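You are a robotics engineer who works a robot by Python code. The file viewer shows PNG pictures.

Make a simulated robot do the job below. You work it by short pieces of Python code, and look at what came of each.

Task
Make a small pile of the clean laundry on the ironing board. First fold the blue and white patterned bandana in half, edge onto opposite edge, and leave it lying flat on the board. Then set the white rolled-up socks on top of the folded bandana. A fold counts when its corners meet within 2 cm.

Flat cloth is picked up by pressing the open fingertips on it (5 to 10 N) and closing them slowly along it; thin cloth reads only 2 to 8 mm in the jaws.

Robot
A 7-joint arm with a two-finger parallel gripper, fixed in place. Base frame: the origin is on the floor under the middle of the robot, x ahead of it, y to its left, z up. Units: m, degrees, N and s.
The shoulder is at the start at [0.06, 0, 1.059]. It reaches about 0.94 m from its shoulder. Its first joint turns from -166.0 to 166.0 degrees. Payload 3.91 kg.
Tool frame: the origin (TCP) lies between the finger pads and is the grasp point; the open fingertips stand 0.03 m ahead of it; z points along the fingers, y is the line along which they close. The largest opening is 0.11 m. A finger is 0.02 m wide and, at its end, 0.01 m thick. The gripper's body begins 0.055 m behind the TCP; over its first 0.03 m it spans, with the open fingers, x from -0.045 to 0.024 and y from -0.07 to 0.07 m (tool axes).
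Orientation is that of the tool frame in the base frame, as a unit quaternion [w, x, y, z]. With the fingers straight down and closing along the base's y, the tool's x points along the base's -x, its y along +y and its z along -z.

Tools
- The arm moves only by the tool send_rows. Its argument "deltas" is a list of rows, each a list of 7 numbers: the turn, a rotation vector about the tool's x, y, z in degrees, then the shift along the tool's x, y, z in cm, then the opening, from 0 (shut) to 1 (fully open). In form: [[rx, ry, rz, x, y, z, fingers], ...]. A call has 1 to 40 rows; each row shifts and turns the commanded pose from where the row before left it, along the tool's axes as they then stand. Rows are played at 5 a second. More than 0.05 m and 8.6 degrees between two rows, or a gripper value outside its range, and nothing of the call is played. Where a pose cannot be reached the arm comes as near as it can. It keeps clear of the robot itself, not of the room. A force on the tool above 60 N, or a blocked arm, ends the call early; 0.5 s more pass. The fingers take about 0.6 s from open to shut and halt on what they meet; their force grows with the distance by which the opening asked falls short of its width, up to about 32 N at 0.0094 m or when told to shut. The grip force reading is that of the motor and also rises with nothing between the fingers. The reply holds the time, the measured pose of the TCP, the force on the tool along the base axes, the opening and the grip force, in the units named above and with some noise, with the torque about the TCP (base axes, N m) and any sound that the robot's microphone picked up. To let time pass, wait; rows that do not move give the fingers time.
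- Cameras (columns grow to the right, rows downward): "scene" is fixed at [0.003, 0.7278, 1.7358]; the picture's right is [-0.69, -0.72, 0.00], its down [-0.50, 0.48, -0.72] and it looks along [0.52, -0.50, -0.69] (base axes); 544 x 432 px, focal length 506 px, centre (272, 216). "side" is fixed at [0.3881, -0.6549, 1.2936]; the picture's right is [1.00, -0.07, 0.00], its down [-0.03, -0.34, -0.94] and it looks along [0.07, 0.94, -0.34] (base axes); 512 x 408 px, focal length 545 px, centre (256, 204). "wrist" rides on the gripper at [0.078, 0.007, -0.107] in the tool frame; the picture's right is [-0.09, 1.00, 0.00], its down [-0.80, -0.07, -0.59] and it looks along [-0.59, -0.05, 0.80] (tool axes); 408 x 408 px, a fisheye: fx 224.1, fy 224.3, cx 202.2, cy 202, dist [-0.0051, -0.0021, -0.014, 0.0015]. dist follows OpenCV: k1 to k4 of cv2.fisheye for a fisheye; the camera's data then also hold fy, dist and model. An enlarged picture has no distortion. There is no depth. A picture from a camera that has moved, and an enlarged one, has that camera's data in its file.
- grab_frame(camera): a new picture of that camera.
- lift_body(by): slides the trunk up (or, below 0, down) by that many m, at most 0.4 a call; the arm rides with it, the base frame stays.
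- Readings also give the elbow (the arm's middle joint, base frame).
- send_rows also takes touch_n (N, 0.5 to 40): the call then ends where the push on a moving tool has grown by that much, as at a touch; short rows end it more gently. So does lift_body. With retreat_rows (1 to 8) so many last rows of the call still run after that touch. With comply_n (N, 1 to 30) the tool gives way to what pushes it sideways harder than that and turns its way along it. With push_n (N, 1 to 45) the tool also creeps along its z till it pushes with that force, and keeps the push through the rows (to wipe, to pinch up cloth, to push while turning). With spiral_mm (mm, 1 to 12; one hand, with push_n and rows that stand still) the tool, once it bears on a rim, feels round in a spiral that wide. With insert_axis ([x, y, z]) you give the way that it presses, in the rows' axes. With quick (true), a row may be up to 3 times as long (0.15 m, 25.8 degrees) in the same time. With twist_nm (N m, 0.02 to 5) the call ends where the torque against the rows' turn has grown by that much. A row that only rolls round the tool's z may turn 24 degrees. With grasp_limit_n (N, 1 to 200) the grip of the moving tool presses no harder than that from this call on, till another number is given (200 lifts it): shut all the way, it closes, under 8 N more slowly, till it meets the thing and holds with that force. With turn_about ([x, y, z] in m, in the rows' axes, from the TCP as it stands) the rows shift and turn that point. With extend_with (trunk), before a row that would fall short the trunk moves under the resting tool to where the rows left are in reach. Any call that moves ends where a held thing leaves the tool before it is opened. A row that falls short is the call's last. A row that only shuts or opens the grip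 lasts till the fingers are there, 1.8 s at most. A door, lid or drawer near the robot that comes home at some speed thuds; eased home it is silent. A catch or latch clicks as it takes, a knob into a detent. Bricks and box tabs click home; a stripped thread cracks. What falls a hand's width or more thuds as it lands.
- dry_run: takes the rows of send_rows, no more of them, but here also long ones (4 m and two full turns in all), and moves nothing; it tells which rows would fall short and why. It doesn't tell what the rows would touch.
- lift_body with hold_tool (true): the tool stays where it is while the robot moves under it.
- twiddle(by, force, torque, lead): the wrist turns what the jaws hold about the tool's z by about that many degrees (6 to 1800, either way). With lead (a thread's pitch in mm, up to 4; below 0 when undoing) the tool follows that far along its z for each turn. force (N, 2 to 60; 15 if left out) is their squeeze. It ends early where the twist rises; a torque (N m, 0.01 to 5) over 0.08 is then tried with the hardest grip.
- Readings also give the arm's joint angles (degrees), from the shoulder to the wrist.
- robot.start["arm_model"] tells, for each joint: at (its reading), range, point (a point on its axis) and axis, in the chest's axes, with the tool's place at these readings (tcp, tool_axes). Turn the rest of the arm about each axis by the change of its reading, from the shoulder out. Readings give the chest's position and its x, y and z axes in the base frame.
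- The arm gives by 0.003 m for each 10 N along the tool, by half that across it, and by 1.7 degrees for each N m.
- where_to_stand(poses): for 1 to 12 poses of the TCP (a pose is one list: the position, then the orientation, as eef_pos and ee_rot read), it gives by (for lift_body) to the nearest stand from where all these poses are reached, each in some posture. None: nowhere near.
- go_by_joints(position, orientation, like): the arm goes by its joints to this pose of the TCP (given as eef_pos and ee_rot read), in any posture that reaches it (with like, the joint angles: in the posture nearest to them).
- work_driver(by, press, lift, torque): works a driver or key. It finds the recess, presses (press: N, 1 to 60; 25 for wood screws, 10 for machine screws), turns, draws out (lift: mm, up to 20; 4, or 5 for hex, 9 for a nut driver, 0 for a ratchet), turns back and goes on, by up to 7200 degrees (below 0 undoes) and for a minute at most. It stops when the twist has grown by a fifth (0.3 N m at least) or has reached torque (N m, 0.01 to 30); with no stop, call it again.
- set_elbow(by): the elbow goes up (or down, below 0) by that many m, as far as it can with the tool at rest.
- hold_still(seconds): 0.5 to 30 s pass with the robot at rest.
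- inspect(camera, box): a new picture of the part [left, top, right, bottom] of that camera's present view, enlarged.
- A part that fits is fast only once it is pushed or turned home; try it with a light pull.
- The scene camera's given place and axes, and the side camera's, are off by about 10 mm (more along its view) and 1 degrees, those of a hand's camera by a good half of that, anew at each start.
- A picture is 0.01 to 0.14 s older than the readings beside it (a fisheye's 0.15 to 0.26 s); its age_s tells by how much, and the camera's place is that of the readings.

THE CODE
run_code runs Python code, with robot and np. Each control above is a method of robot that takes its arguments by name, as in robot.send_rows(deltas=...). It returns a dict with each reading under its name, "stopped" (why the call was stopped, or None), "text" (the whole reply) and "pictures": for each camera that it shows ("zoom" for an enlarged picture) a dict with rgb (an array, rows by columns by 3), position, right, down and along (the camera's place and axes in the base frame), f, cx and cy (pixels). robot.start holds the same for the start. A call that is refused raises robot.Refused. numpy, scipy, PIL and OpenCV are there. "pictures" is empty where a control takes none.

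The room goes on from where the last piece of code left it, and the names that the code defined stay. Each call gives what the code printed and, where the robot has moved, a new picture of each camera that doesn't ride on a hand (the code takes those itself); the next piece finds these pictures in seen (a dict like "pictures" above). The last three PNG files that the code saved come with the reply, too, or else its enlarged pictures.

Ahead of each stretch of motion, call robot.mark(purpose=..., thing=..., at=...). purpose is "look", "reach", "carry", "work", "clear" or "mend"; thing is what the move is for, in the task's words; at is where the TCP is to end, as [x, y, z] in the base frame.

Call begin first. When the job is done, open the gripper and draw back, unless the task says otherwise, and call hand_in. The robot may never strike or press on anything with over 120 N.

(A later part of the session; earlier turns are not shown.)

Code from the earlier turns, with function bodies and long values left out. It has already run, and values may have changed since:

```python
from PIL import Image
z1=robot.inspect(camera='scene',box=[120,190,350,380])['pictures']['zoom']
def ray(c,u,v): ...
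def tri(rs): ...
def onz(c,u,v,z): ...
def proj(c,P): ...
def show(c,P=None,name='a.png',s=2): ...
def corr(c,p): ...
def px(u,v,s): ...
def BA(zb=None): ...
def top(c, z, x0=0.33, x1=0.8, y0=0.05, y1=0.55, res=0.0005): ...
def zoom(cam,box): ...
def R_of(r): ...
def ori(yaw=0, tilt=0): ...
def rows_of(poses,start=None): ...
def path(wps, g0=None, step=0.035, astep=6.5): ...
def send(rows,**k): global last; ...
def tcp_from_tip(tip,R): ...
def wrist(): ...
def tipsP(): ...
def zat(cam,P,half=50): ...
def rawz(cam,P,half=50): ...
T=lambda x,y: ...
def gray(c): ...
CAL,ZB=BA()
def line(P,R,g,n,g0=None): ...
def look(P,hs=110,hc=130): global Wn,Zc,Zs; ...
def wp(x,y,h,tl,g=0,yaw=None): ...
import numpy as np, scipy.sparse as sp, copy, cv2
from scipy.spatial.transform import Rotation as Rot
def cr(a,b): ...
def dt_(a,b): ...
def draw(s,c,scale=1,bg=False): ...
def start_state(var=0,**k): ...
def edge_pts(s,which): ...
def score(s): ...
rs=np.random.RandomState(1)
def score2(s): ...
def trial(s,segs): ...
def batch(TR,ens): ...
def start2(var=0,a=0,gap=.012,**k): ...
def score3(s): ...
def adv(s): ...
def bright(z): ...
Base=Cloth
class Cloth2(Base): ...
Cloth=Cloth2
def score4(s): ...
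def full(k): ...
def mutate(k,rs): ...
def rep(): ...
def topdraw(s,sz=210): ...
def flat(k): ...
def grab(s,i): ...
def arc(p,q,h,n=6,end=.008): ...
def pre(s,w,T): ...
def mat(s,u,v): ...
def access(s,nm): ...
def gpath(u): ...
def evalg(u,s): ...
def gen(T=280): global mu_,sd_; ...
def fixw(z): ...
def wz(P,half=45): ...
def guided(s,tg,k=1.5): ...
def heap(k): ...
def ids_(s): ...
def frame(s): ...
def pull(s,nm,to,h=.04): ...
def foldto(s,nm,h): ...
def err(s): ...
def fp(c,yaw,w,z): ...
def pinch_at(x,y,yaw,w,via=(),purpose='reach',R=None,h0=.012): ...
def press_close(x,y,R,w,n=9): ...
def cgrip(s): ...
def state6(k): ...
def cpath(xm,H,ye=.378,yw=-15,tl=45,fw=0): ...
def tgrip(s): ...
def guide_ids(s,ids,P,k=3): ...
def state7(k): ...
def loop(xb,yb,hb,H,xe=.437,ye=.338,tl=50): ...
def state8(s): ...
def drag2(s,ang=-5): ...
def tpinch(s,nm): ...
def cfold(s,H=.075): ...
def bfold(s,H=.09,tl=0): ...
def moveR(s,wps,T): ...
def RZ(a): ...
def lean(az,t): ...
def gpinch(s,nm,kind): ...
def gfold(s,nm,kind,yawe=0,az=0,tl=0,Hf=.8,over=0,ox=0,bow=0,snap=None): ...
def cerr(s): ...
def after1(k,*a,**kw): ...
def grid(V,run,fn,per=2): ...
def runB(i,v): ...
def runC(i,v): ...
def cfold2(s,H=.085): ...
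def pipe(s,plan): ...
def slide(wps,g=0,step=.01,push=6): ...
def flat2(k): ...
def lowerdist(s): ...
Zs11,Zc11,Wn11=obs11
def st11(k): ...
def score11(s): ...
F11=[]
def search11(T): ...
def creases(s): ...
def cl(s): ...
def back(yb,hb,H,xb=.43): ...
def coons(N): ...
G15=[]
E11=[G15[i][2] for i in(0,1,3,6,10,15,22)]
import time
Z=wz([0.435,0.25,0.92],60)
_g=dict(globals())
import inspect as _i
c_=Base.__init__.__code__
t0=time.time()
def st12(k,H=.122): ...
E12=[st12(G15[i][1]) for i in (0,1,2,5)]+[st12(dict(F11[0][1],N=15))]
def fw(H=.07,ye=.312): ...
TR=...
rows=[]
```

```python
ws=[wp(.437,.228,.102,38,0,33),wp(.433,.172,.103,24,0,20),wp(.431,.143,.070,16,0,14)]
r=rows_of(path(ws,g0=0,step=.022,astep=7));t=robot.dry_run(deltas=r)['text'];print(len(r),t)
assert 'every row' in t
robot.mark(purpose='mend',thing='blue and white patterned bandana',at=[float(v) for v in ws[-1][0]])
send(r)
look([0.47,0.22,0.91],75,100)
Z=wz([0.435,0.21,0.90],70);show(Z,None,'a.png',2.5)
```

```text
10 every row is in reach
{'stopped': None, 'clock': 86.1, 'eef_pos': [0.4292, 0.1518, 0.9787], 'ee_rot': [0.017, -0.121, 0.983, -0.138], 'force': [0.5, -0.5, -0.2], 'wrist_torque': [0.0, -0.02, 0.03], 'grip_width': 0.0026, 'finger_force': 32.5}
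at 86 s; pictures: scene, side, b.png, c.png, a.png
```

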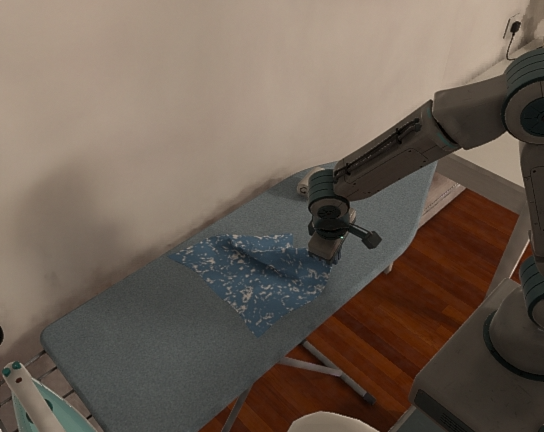

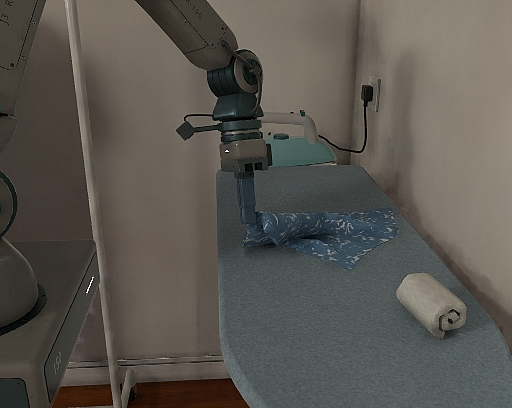

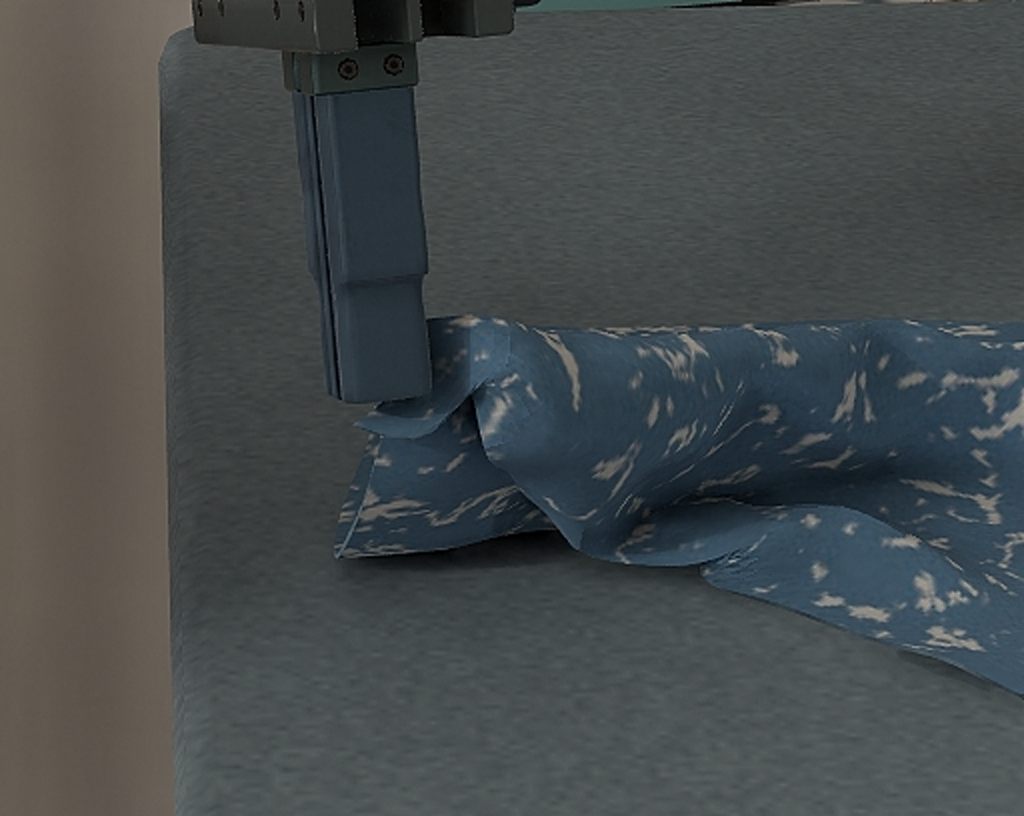

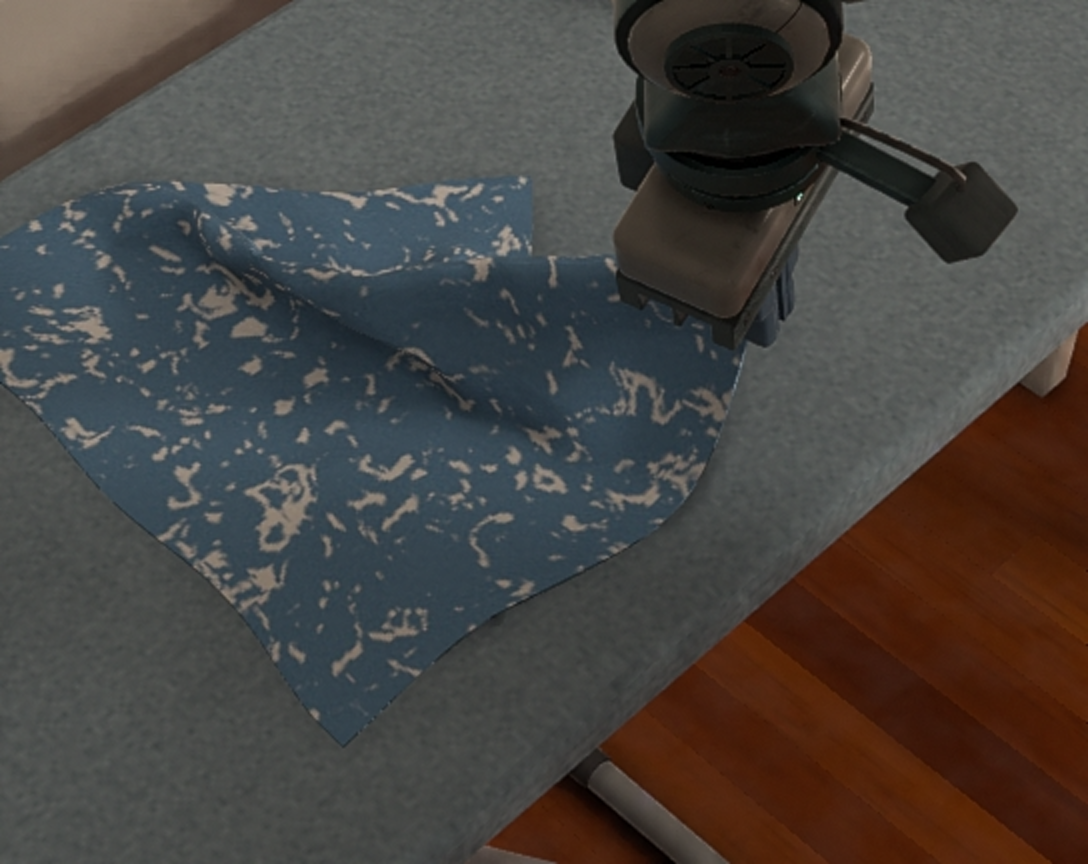

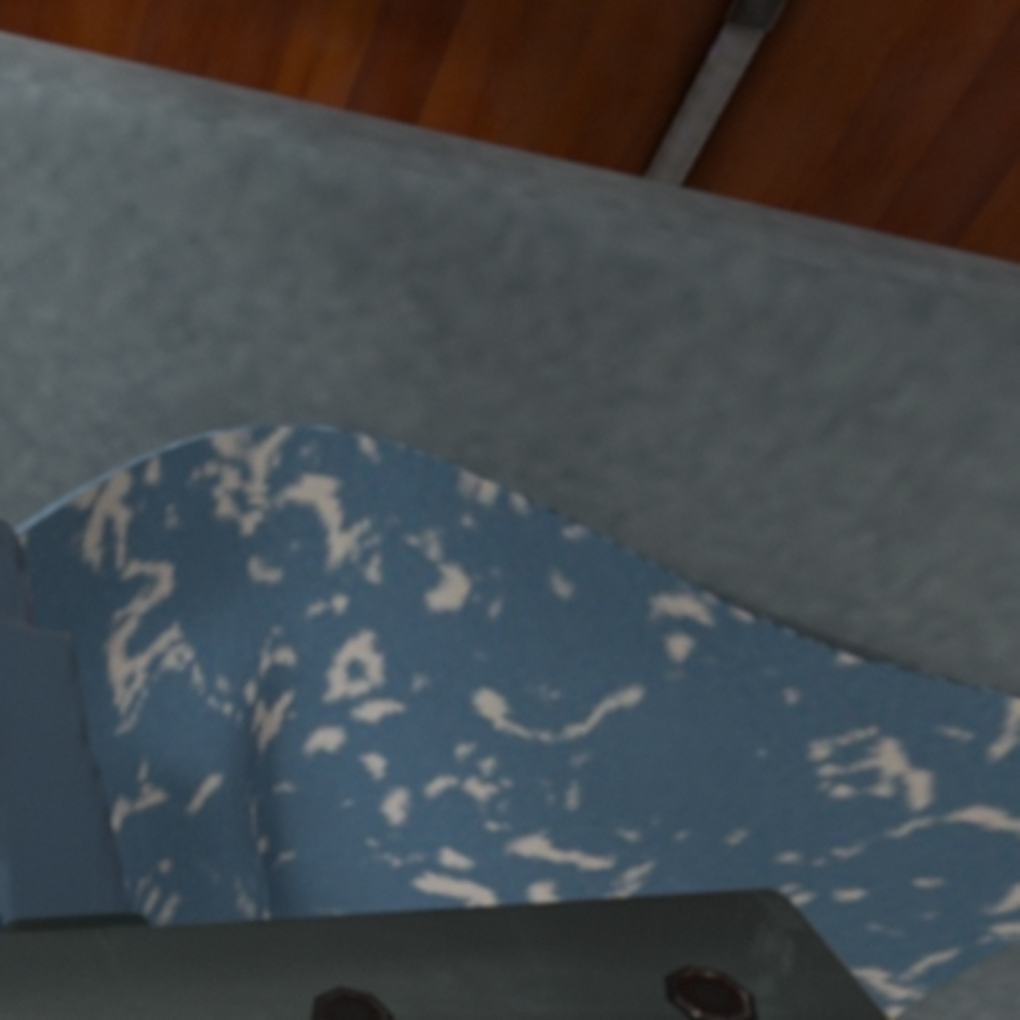

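```python
Z12,Zs12,Zc12,Wn12=Z,Zs,Zc,Wn
prs={'ring':((355,665),(547,478)),'blob':((449,588),(572,523)),'hook':((490,705),(503,519)),'streak':((315,492),(648,494)),'cl':((232,440),(690,466)),'ed':((683,606),(520,588)),'z':((108,520),(715,402)),'zz':((120,665),(633,377))}
for k,(a,b) in prs.items():
    X,e=tri([ray(Z,*px(*a,2.5)),ray(Zc,*px(*b,2))]);print(k,np.round(X-[0,0,ZB],4),e)
print('D',onz(Zc,*px(344,747,2),ZB),'B',onz(Zc,*px(531,177,2),ZB))
for h in (0,.005,.01,.015): print('side low pt',h,onz(Zs,*px(337,557,2),ZB+h))
Image.fromarray(top(Zc,ZB,.38,.78,.01,.43,.0004)).save('a.png')
Z2=zat('side',[0.445,0.17,0.925],42);show(bright(Z2),None,'b.png')
show(Wn,None,'c.png',3)
```

```text
ring [0.4696 0.2169 0.0007] [0.0004, 0.0004]
blob [0.4479 0.2255 0.0006] [0.0002, 0.0002]
hook [ 0.469   0.243  -0.0001] [0.0008, 0.0008]
streak [0.4349 0.1963 0.005 ] [0.0001, 0.0001]
cl [0.4275 0.1794 0.013 ] [0.0012, 0.0012]
ed [0.4401 0.2619 0.0001] [0.0, 0.0]
z [0.4324 0.1636 0.037 ] [0.0008, 0.0008]
zz [0.4658 0.173  0.0289] [0.001, 0.001]
D [0.4345 0.3582 0.8791] B [0.5932 0.1017 0.8791]
side low pt 0 [0.4235 0.1987 0.8791]
side low pt 0.005 [0.423  0.1885 0.8841]
side low pt 0.01 [0.4226 0.1783 0.8891]
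side low pt 0.015 [0.4221 0.1681 0.8941]
at 86 s; pictures: a.png, b.png, c.png
```

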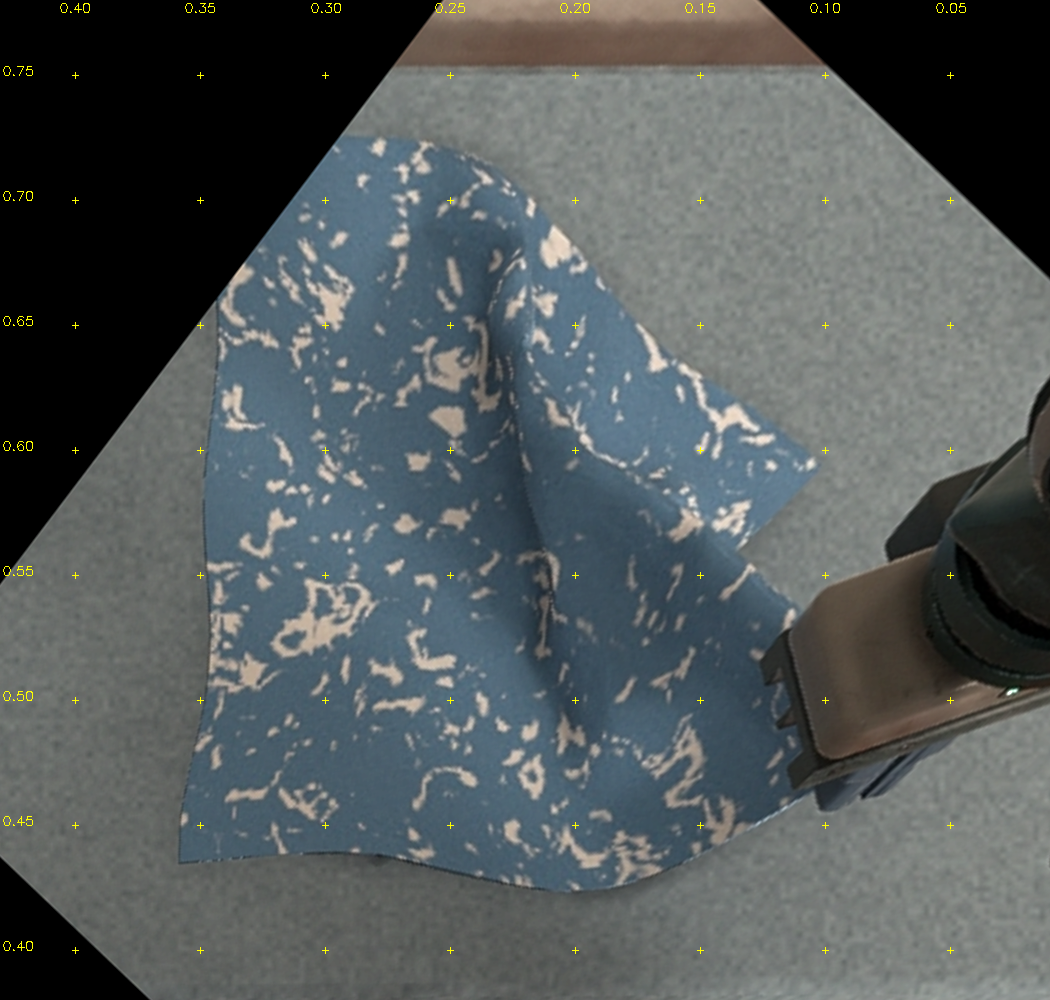

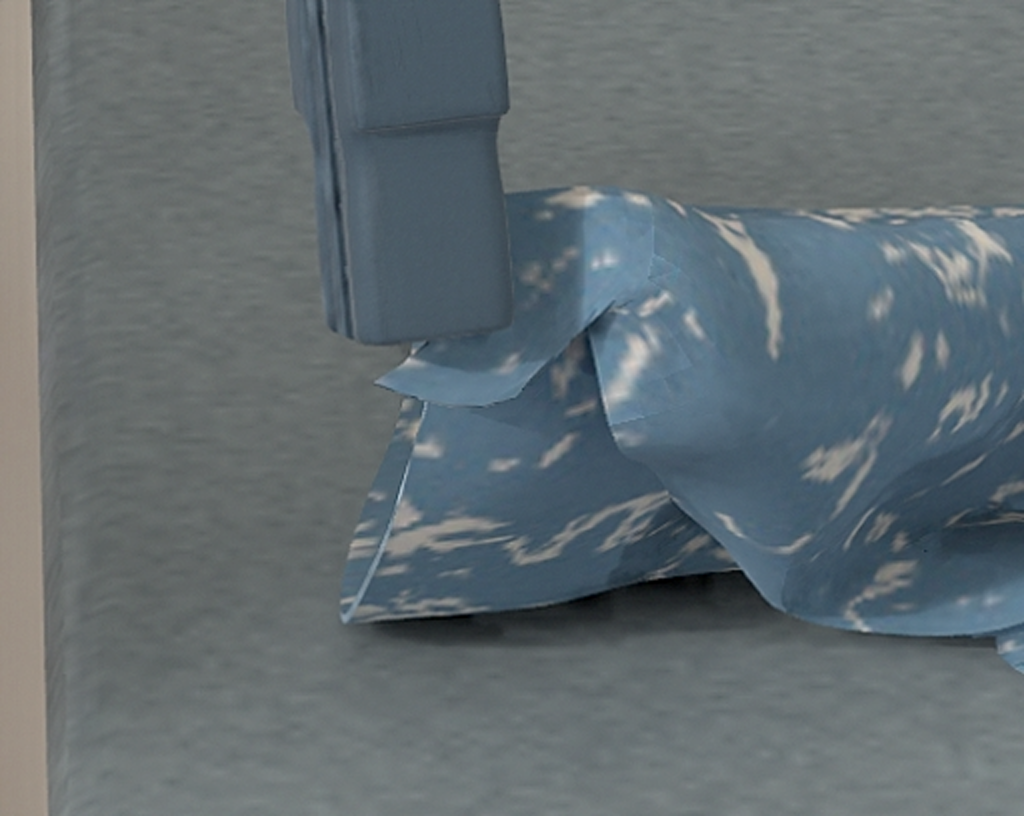

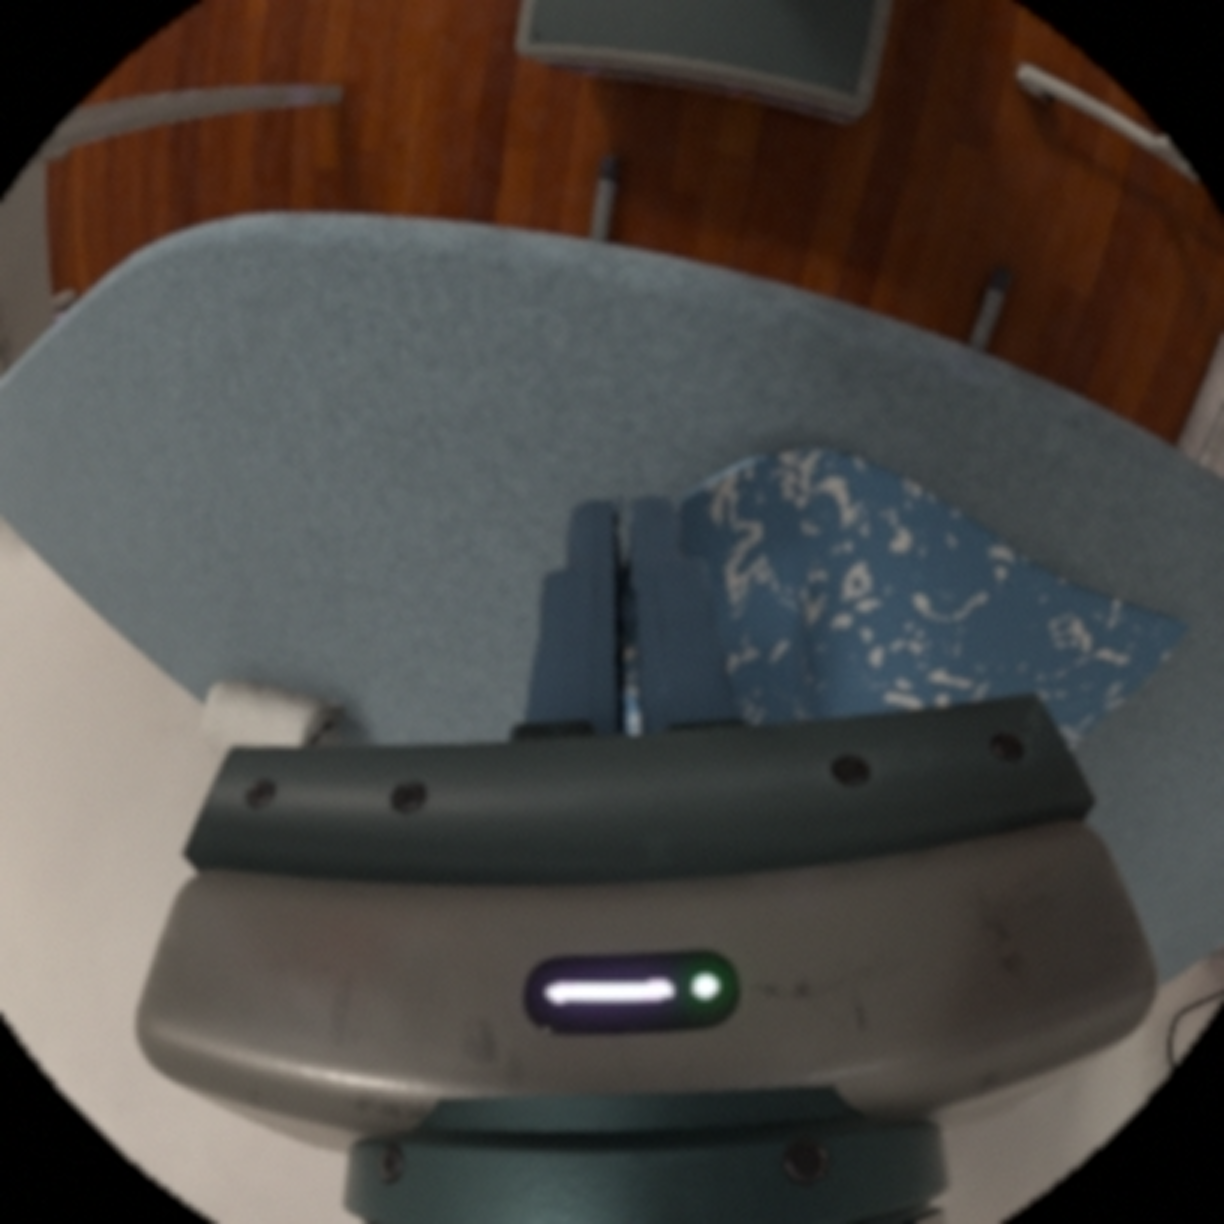

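```python
import os;print(os.cpu_count())
try:
    import numba;print('numba')
except Exception as e: print(e)
s=E11[0];print(s.X[[0,14,210,224]],s.__dict__.keys())
print([(round(a,4),k) for a,k,_ in F11[:40:4]])
```

```text
2
No module named 'numba'
[[0.4143 0.1491 0.    ]
 [0.4296 0.4534 0.    ]
 [0.718  0.1437 0.    ]
 [0.7328 0.451  0.    ]] dict_keys(['N', 'h', 'mu', 'muc', 'damp', 'ij', 'x', 'v', 'dih', 'X', 'T', 'K', 'D', 'DT', 'l0', 'm', 'Q', 'pin', 'off', 'pose', 'dt', 'H', 'kh', 'th', 'HS', 'tij', 'sg', 'Tm', 'SI', 'sij', 'keys', 'sgn', 'anc', 'C', 'guide', 'n', 'CT'])
[(0.0091, {'N': 13, 'Lg': 0.024, 'ks': 360.888, 'K0': 37.8464, 'mu': 0.5921, 'muc': 0.7829, 'alt': 2, 'dih': False}), (0.0093, {'N': 13, 'Lg': 0.0245, 'ks': 308.2203, 'K0': 41.8456, 'mu': 0.681, 'muc': 0.7612, 'alt': 2, 'dih': False}), (0.0095, {'N': 13, 'Lg': 0.0279, 'ks': 273.756, 'K0': 41.9535, 'mu': 0.593, 'muc': 0.5465, 'alt': 2, 'dih': False}), (0.0095, {'N': 13, 'Lg': 0.0249, 'ks': 451.1129, 'K0': 34.4025, 'mu': 0.6861, 'muc': 0.5873, 'alt': 2, 'dih': False}), (0.0096, {'N': 13, 'Lg': 0.0282, 'ks': 484.6652, 'K0': 36.9205, 'mu': 0.6052, 'muc': 0.6056, 'alt': 2, 'dih': False}), (0.0096, {'N': 13, 'Lg': 0.0258, 'ks': 223.2067, 'K0': 51.9985, 'mu': 0.694, 'muc': 0.9749, 'alt': 2, 'dih': False}), (0.0096, {'N': 13, 'Lg': 0.0291, 'ks': 533.059, 'K0': 37.257, 'mu': 0.6996, 'muc': 0.6287, 'alt': 2, 'dih': False}), (0.0097, {'N': 13, 'Lg': 0.0253, 'ks': 558.2924, 'K0': 49.0765, 'mu': 0.5697, 'muc': 0.7706, 'alt': 2, 'dih': False}), (0.0097, {'N': 13, 'Lg': 0.0287, 'ks': 355.0007, 'K0': 36.8946, 'mu': 0.5821, 'muc': 0.4886, 'alt': 2, 'dih': False}), (0.0097, {'N': 13, 'Lg': 0.0248, 'ks': 531.3406, 'K0': 33.9887, 'mu': 0.6287, 'muc': 0.5454, 'alt': 2, 'dih': False})]
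at 86 s; pictures: none, as the robot has not moved
```

```python
ws=[wp(.433,.205,.060,34,0,28),wp(.436,.263,.034,52,0,42)]
r=rows_of(path(ws,g0=0,step=.018,astep=7));t=robot.dry_run(deltas=r)['text'];print(len(r),t)
assert 'every row' in t
robot.mark(purpose='work',thing='blue and white patterned bandana',at=[float(v) for v in ws[-1][0]])
send(r)
look([0.50,0.24,0.90],75,100)
Z=wz([0.435,0.23,0.895],70);show(bright(Z),None,'a.png',2.5)
```

```text
10 every row is in reach
{'stopped': None, 'clock': 88.6, 'eef_pos': [0.4195, 0.2805, 0.9347], 'ee_rot': [0.158, -0.322, 0.839, -0.409], 'force': [0.6, 0.4, -0.7], 'wrist_torque': [0.04, 0.0, 0.0], 'grip_width': 0.0026, 'finger_force': 32.2}
at 89 s; pictures: scene, side, b.png, c.png, a.png
```

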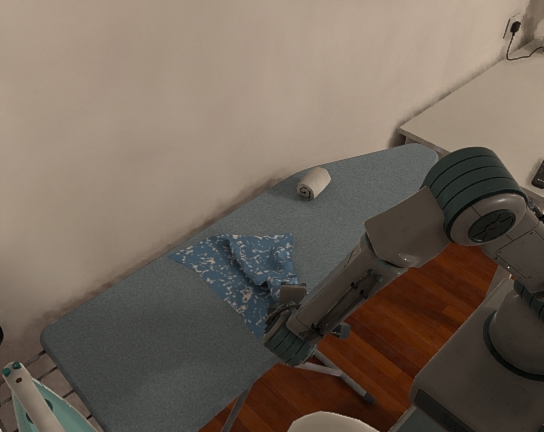

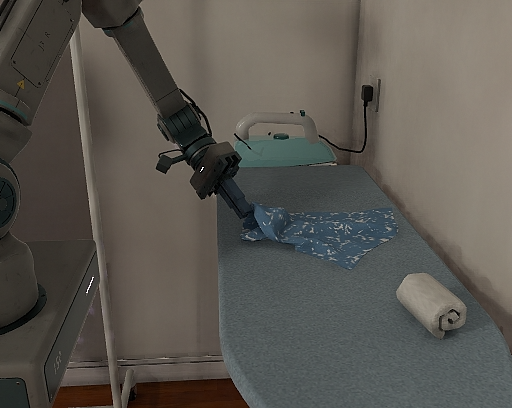

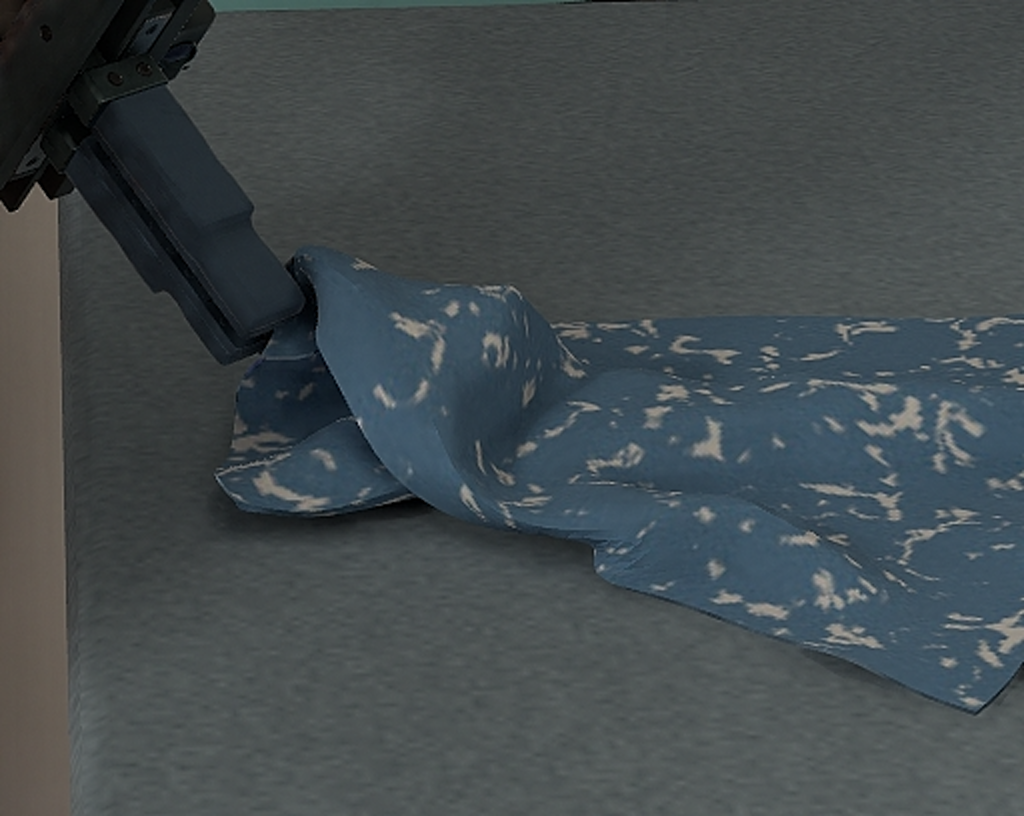

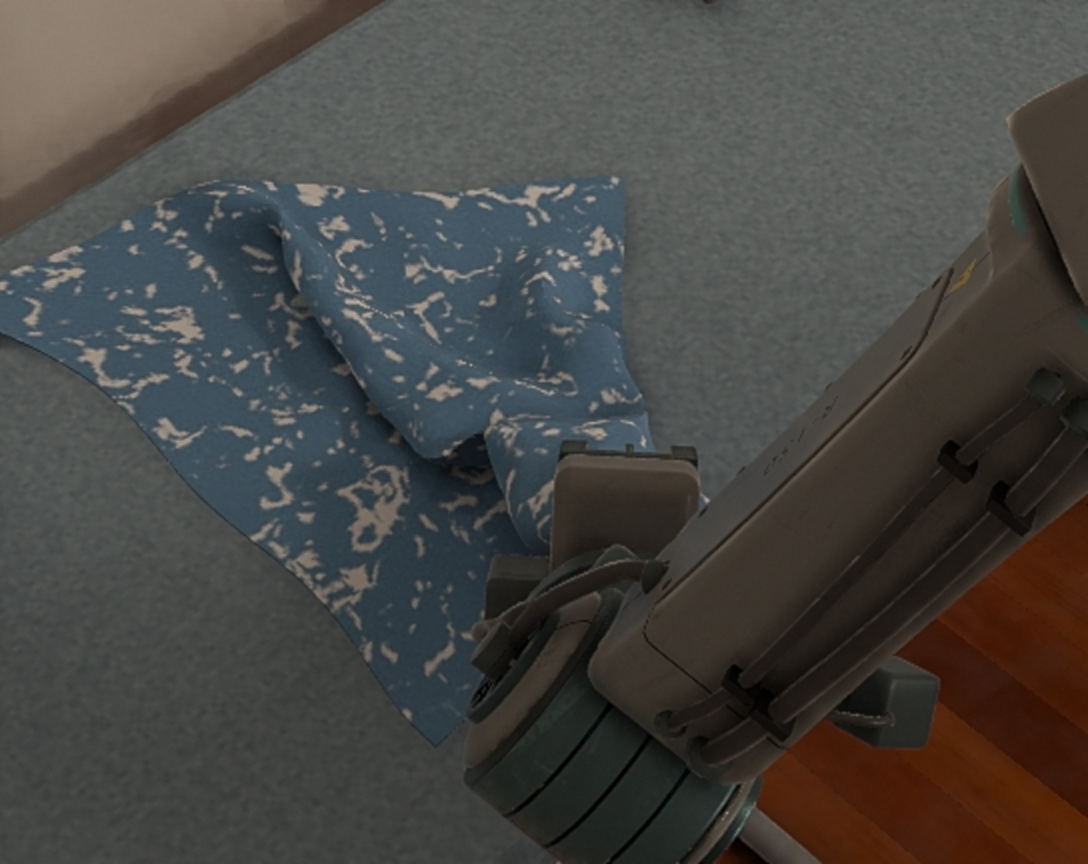

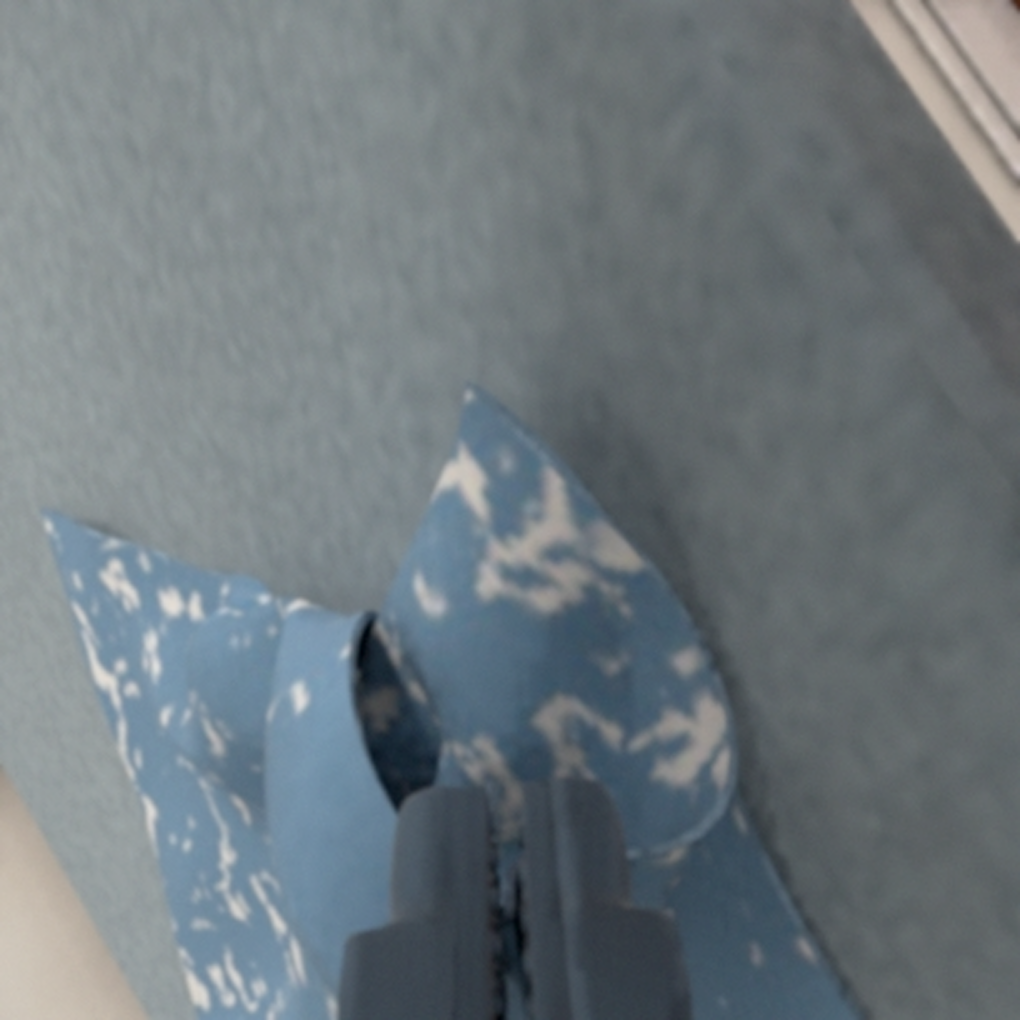

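```python
Z13,Zs13,Zc13,Wn13=Z,Zs,Zc,Wn
X,e=tri([ray(Z,*px(468,382,2.5)),ray(Zs,*px(214,474,2))]);print('crease',X-[0,0,ZB],e)
X,e=tri([ray(Z,*px(428,598,2.5)),ray(Zs,*px(324,458,2))]);print('streak',X-[0,0,ZB],e)
X,e=tri([ray(Z,*px(470,475,2.5)),ray(Zs,*px(265,484,2))]);print('streak2',X-[0,0,ZB],e)
print('D',onz(Zc,*px(437,746,2),ZB),'B',onz(Zc,*px(624,176,2),ZB))
Image.fromarray(top(Wn,ZB,.38,.58,.14,.38,.00025)).save('a.png')
Z2=zat('side',[0.455,0.24,0.905],42);show(bright(Z2),None,'b.png');b13=Z2
Image.fromarray(top(Zc,ZB,.38,.78,.01,.43,.0004)).save('c.png')
```

```text
crease [0.4193 0.2125 0.0166] [0.0001, 0.0001]
streak [0.4489 0.222  0.0163] [0.0007, 0.0007]
streak2 [0.4329 0.2157 0.0121] [0.0006, 0.0006]
D [0.4347 0.3578 0.8791] B [0.5935 0.1011 0.8791]
at 89 s; pictures: a.png, b.png, c.png
```

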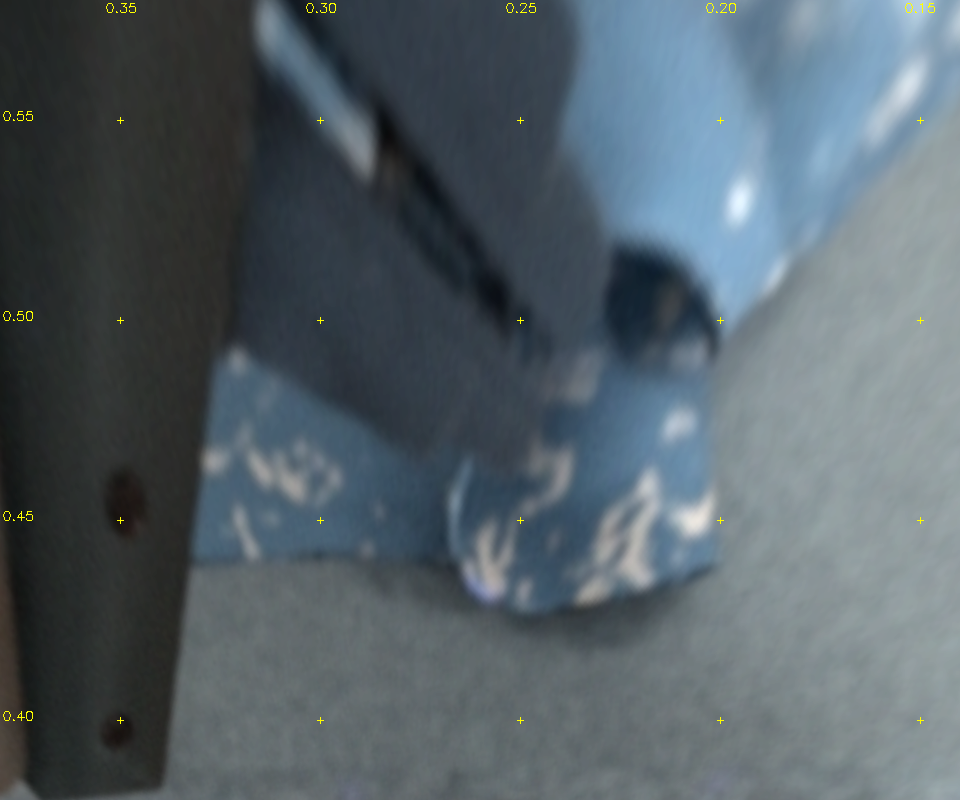

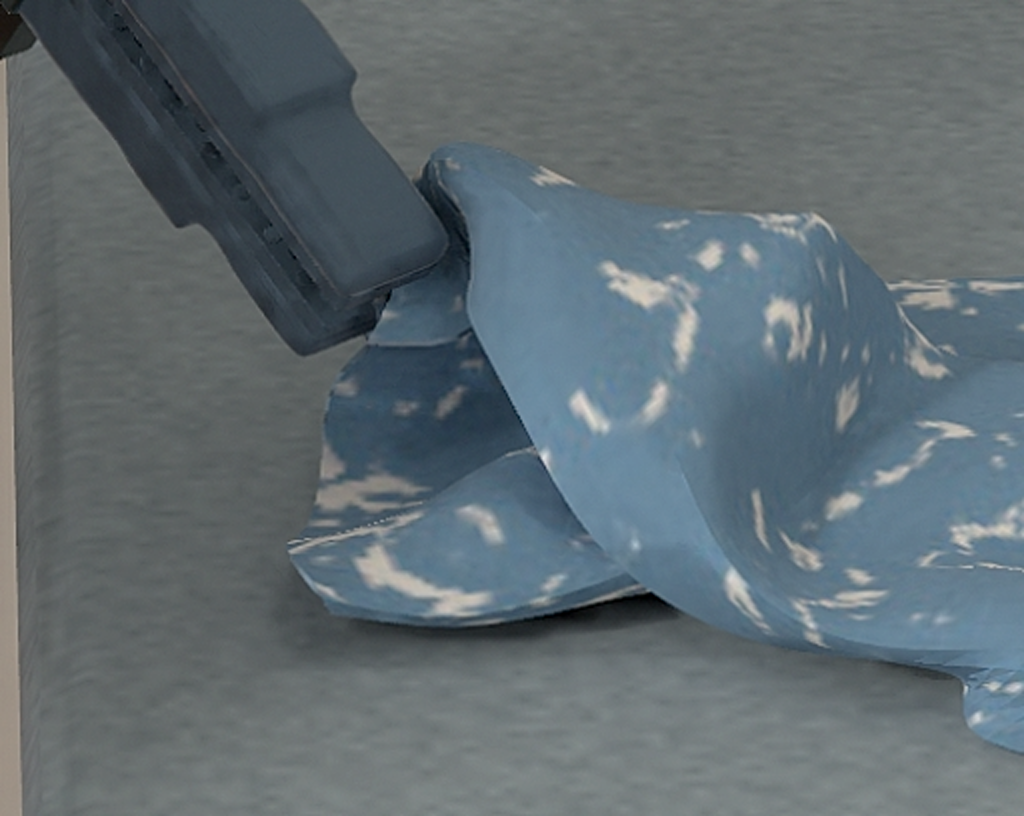

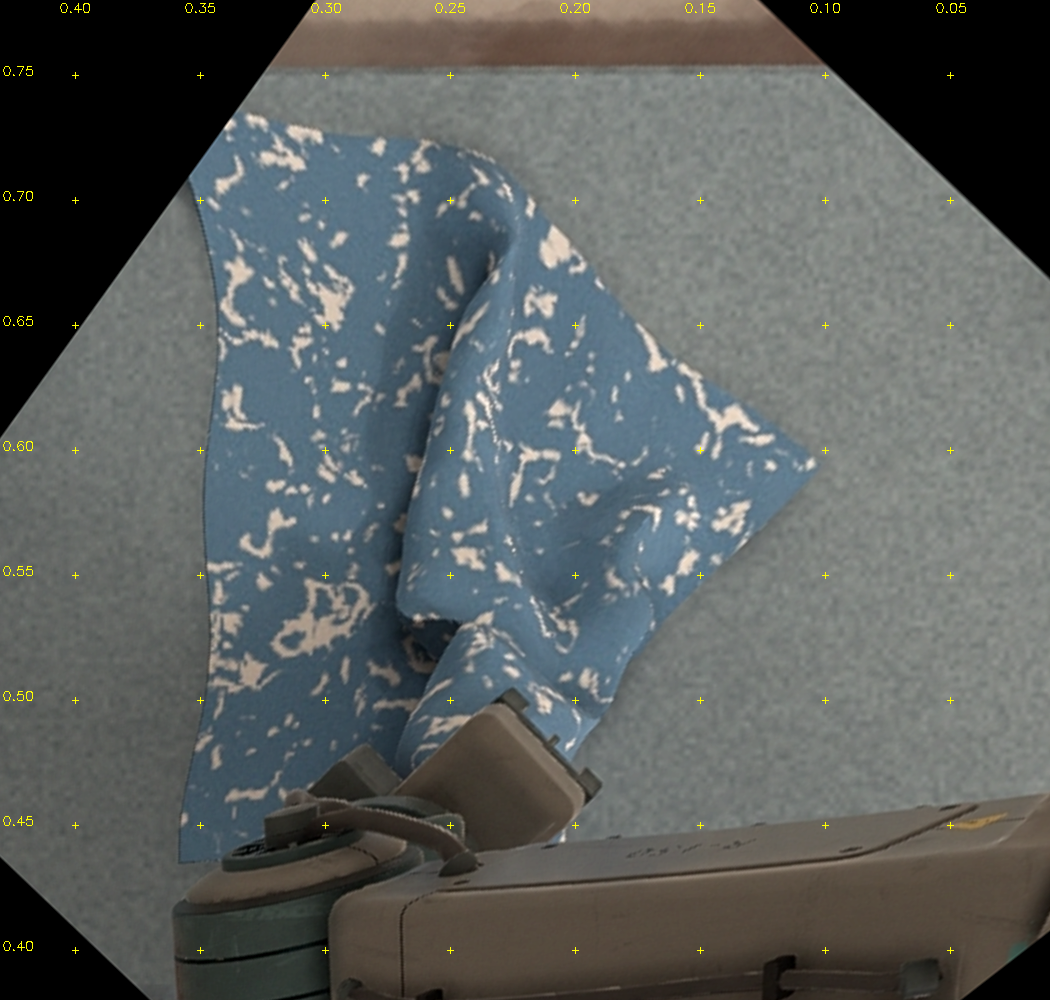

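```python
Hf_=cv2.getPerspectiveTransform(np.float32([[911,959],[152,916],[921,211],[163,165]]),np.float32(E11[0].X[[0,14,210,224],:2]))
def bary(s,uv):
    P=cv2.perspectiveTransform(np.float32([uv]),Hf_)[0];a,b,c=s.X[s.T.T][:,:,:2];W=np.zeros((len(P),len(s.X)))
    c2=lambda u,v:u[:,0]*v[:,1]-u[:,1]*v[:,0]
    for i,p in enumerate(P):
        A=c2(b-a,c-a);w=np.stack([c2(b-p,c-p),c2(c-p,a-p),c2(a-p,b-p)],1)/A[:,None];t=w.min(1).argmax();W[i,s.T[t]]=w[t]
    return W
Z0=np.array([0,0,ZB])
def rr(u,v): p=np.array(Zc13['position']);d=np.array([.78-.0004*v,.43-.0004*u,ZB])-p;return (p-Z0,d/np.linalg.norm(d))
def rc(c,u,v,s=2): p,d=ray(c,*px(u,v,s));return (p-Z0,d)
O12=[((507,850),(.4696,.2169,.0007)),((562,937),(.4349,.1963,.005)),((598,963),(.4275,.1794,.013)),((668,945),(.4324,.1636,.037)),((648,862),(.4658,.173,.0289)),((152,916),(.4345,.3582,0))]+[(a,rr(*b)) for a,b in[((583,232),(556,245)),((921,211),(819,464)),((898,312),(730,515)),((445,425),(445,368)),((447,583),(455,517)),((585,655),(553,560)),((528,730),(543,653)),((612,795),(625,693))]]+[((911,959),rc(Zs12,354,426)),((897,835),rc(Zs12,497,418))]
O13=[((528,966),(.4193,.2125,.0166))]*3+[((562,937),(.4329,.2157,.0121))]+[(a,rr(*b)) for a,b in[((583,232),(556,243)),((622,320),(528,340)),((690,353),(560,410)),((710,420),(530,457)),((620,440),(472,410)),((835,398),(588,498)),((905,378),(685,562))]]+[((911,959),rc(Zs13,261,358)),((668,945),rc(Z13,700,740,2.5))]
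N13=[rc(Zs13,*p) for p in[(318,330),(360,425),(415,495),(500,528),(595,545)]]
O11=[((485,953),(.431,.222,.002))]*2+[((911,959),rc(Zs11,*(proj(Zs11,np.array([[.439,.27,ZB+.068]]))[0]*2)))]*0
def sco(s,O):
    P=bary(s,[o[0] for o in O])@s.x
    return [np.linalg.norm(p-o[1]) if len(o[1])==3 else np.linalg.norm(np.cross(p-o[1][0],o[1][1])) for p,o in zip(P,O)]
def st13(kk):
    k=dict(kk);inc=k.pop('inc');ox=k.pop('ox');six=k.pop('six')
    s=Cloth(**k);N=s.N;h=s.h;s.x[:]=RZ(1.0).apply(s.x-s.x[-1])+[.7415,.3635,0];s.x[:,2]+=np.random.RandomState(0).rand(N*N)*2e-4
    j=1 if N>15 else 0
    ids=[j,j+1,j+2,N+j+1]+([N+j,N+j+2] if six else []);of=np.array([[0,-.0015,0],[0,0,h],[0,.0015,0],[h,0,h],[h,-.003,0],[h,.003,0]])[:len(ids)]
    of=Rot.from_euler('y',inc,degrees=True).apply(of)+[ox,0,.052-(j+2)*h]
    s.pinch(ids,[.437,.11,.004],of,.4)
    s.move([(.43,.118,.032,0,0),(.431,.15,.074,14,12),(.435,.214,.096,34,28),(.439,.277,.071,52,43)],1.6);e=sco(s,O11)
    s.move([(.437,.228,.102,38,33),(.433,.172,.103,24,20),(.431,.143,.070,16,14)],1.2);s.wait(.1);e+=sco(s,O12)
    s.move([(.433,.205,.060,34,28),(.436,.263,.034,52,42)],1.2);s.wait(.1);e+=sco(s,O13)
    E=s.x[::N];E=np.vstack([E[:-1]*(1-a)+E[1:]*a for a in(0,.25,.5,.75)])
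    e+=[np.linalg.norm(np.cross(E-p,d),axis=1).min() for p,d in N13]
    return float(np.sqrt(np.mean(np.square(e)))),kk,s,np.round(np.array(e)*1000).astype(int)
F13=[]
def prop13():
    if len(F13)<70: return dict(N=int(rs.choice([15,17,19,19])),Lg=round(float(np.exp(rs.uniform(np.log(.007),np.log(.03)))),4),ks=round(float(np.exp(rs.uniform(1,5.5))),1),K0=round(float(np.exp(rs.uniform(3.5,5.3))),1),mu=round(rs.uniform(.45,.9),2),muc=round(rs.uniform(.6,1.2),2),alt=2,dih=bool(rs.rand()<.35),inc=round(rs.uniform(-20,25)),ox=round(rs.uniform(-.008,.004),4),six=bool(rs.rand()<.5))
    k=dict(F13[rs.randint(10)][1])
    for a,sg in(('Lg',.15),('ks',.4),('K0',.4),('mu',.15),('muc',.15)): k[a]=round(k[a]*float(np.exp(rs.randn()*sg)),4)
    k['K0']=min(k['K0'],250);k['inc']=round(k['inc']+rs.randn()*6);k['ox']=round(k['ox']+rs.randn()*.002,4)
    return k
def search13(T):
    t0=time.time()
    while time.time()-t0<T:
        try: r=st13(prop13())
        except ValueError: continue
        if np.isfinite(r[0]): F13.append(r);F13.sort(key=lambda f:f[0])
    print(len(F13))
    for r in F13[:8]: print(round(r[0],4),r[1])
    print(F13[0][3])
    En=[r[2] for r in F13[:4]]
    Image.fromarray(np.vstack([np.hstack([draw(s,c) for s in En]) for c in (Zs13,Zc13,Z13)])).save('a.png')
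with np.errstate(all='ignore'): search13(260)
```

```text
83
0.0091 {'N': 19, 'Lg': 0.0193, 'ks': 191.3, 'K0': 67.1, 'mu': 0.63, 'muc': 0.91, 'alt': 2, 'dih': False, 'inc': -17, 'ox': 0.0025, 'six': True}
0.0092 {'N': 19, 'Lg': 0.012, 'ks': 60.5, 'K0': 104.7, 'mu': 0.85, 'muc': 1.16, 'alt': 2, 'dih': False, 'inc': -17, 'ox': -0.0035, 'six': True}
0.0093 {'N': 19, 'Lg': 0.014, 'ks': 127.8273, 'K0': 78.8478, 'mu': 0.6995, 'muc': 0.8993, 'alt': 2, 'dih': False, 'inc': -16, 'ox': 0.0051, 'six': True}
0.0096 {'N': 19, 'Lg': 0.0159, 'ks': 98.306, 'K0': 118.5107, 'mu': 0.6132, 'muc': 0.9478, 'alt': 2, 'dih': True, 'inc': -14, 'ox': -0.0068, 'six': True}
0.0097 {'N': 19, 'Lg': 0.0165, 'ks': 69.9989, 'K0': 101.6907, 'mu': 0.7267, 'muc': 0.9433, 'alt': 2, 'dih': False, 'inc': -16, 'ox': 0.005, 'six': True}
0.0102 {'N': 19, 'Lg': 0.0167, 'ks': 97.2, 'K0': 150.9, 'mu': 0.63, 'muc': 1.05, 'alt': 2, 'dih': True, 'inc': -14, 'ox': -0.0042, 'six': True}
0.0103 {'N': 19, 'Lg': 0.0249, 'ks': 70.218, 'K0': 91.1003, 'mu': 0.7257, 'muc': 0.8623, 'alt': 2, 'dih': False, 'inc': -17, 'ox': 0.0019, 'six': True}
0.0112 {'N': 15, 'Lg': 0.0137, 'ks': 107.7, 'K0': 158.1, 'mu': 0.86, 'muc': 1.09, 'alt': 2, 'dih': False, 'inc': -10, 'ox': 0.0036, 'six': False}
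[10 10  3  4  8  4 15  5  8  9  9  5  2  8  2  2 15 12  7  7  7 15  9 12
 14  8 15 15  7 16  8  1  3  2  6  8]
at 89 s; pictures: a.png
```

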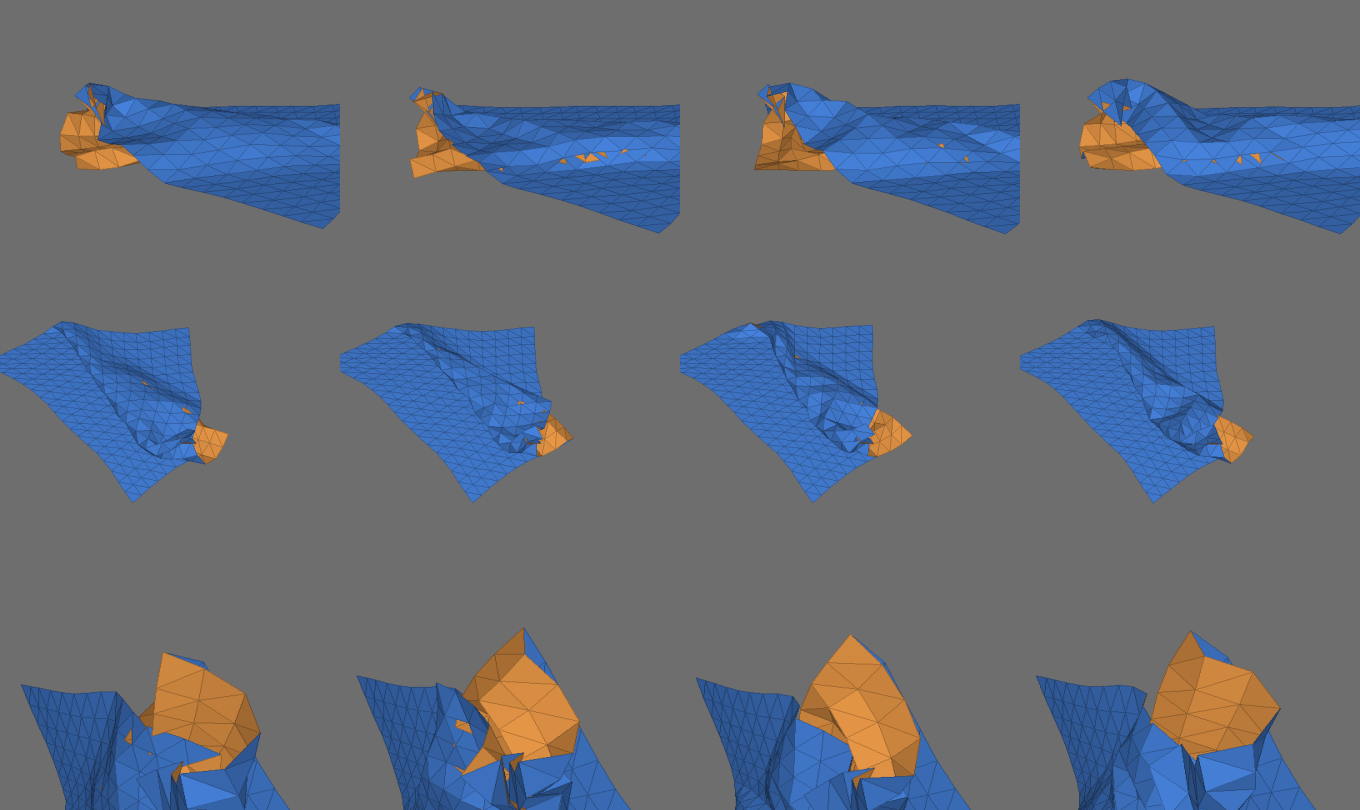

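```python
with np.errstate(all='ignore'): search13(265)
```

```text
163
0.0078 {'N': 19, 'Lg': 0.0176, 'ks': 162.4446, 'K0': 44.1012, 'mu': 0.6543, 'muc': 0.5538, 'alt': 2, 'dih': False, 'inc': -18, 'ox': -0.0013, 'six': True}
0.0084 {'N': 19, 'Lg': 0.0188, 'ks': 109.1968, 'K0': 53.857, 'mu': 0.9109, 'muc': 1.0453, 'alt': 2, 'dih': False, 'inc': -21, 'ox': 0.0018, 'six': True}
0.0086 {'N': 19, 'Lg': 0.0202, 'ks': 75.9206, 'K0': 54.893, 'mu': 0.7276, 'muc': 0.8005, 'alt': 2, 'dih': False, 'inc': -20, 'ox': -0.0005, 'six': True}
0.0087 {'N': 19, 'Lg': 0.0205, 'ks': 69.3135, 'K0': 63.0779, 'mu': 0.8022, 'muc': 0.7128, 'alt': 2, 'dih': False, 'inc': -21, 'ox': -0.0036, 'six': True}
0.0088 {'N': 19, 'Lg': 0.0193, 'ks': 81.1507, 'K0': 156.1502, 'mu': 0.7217, 'muc': 0.8984, 'alt': 2, 'dih': True, 'inc': -15, 'ox': -0.005, 'six': True}
0.0088 {'N': 19, 'Lg': 0.0183, 'ks': 124.8482, 'K0': 107.7907, 'mu': 0.6118, 'muc': 1.2197, 'alt': 2, 'dih': True, 'inc': -14, 'ox': -0.0015, 'six': True}
0.0088 {'N': 19, 'Lg': 0.0198, 'ks': 167.9879, 'K0': 40.3722, 'mu': 0.8406, 'muc': 0.7715, 'alt': 2, 'dih': False, 'inc': -23, 'ox': 0.0007, 'six': True}
0.0088 {'N': 19, 'Lg': 0.0199, 'ks': 106.42, 'K0': 60.3205, 'mu': 0.8015, 'muc': 0.8414, 'alt': 2, 'dih': False, 'inc': -18, 'ox': 0.0008, 'six': True}
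[ 8  8  3  4  8  3  6  5  3  4  5  4  1 10  3  5 14 13  7  7  7 10  3  5
  8  1 12 20  6 12  9  6  1  4  9 10]
at 89 s; pictures: a.png
```

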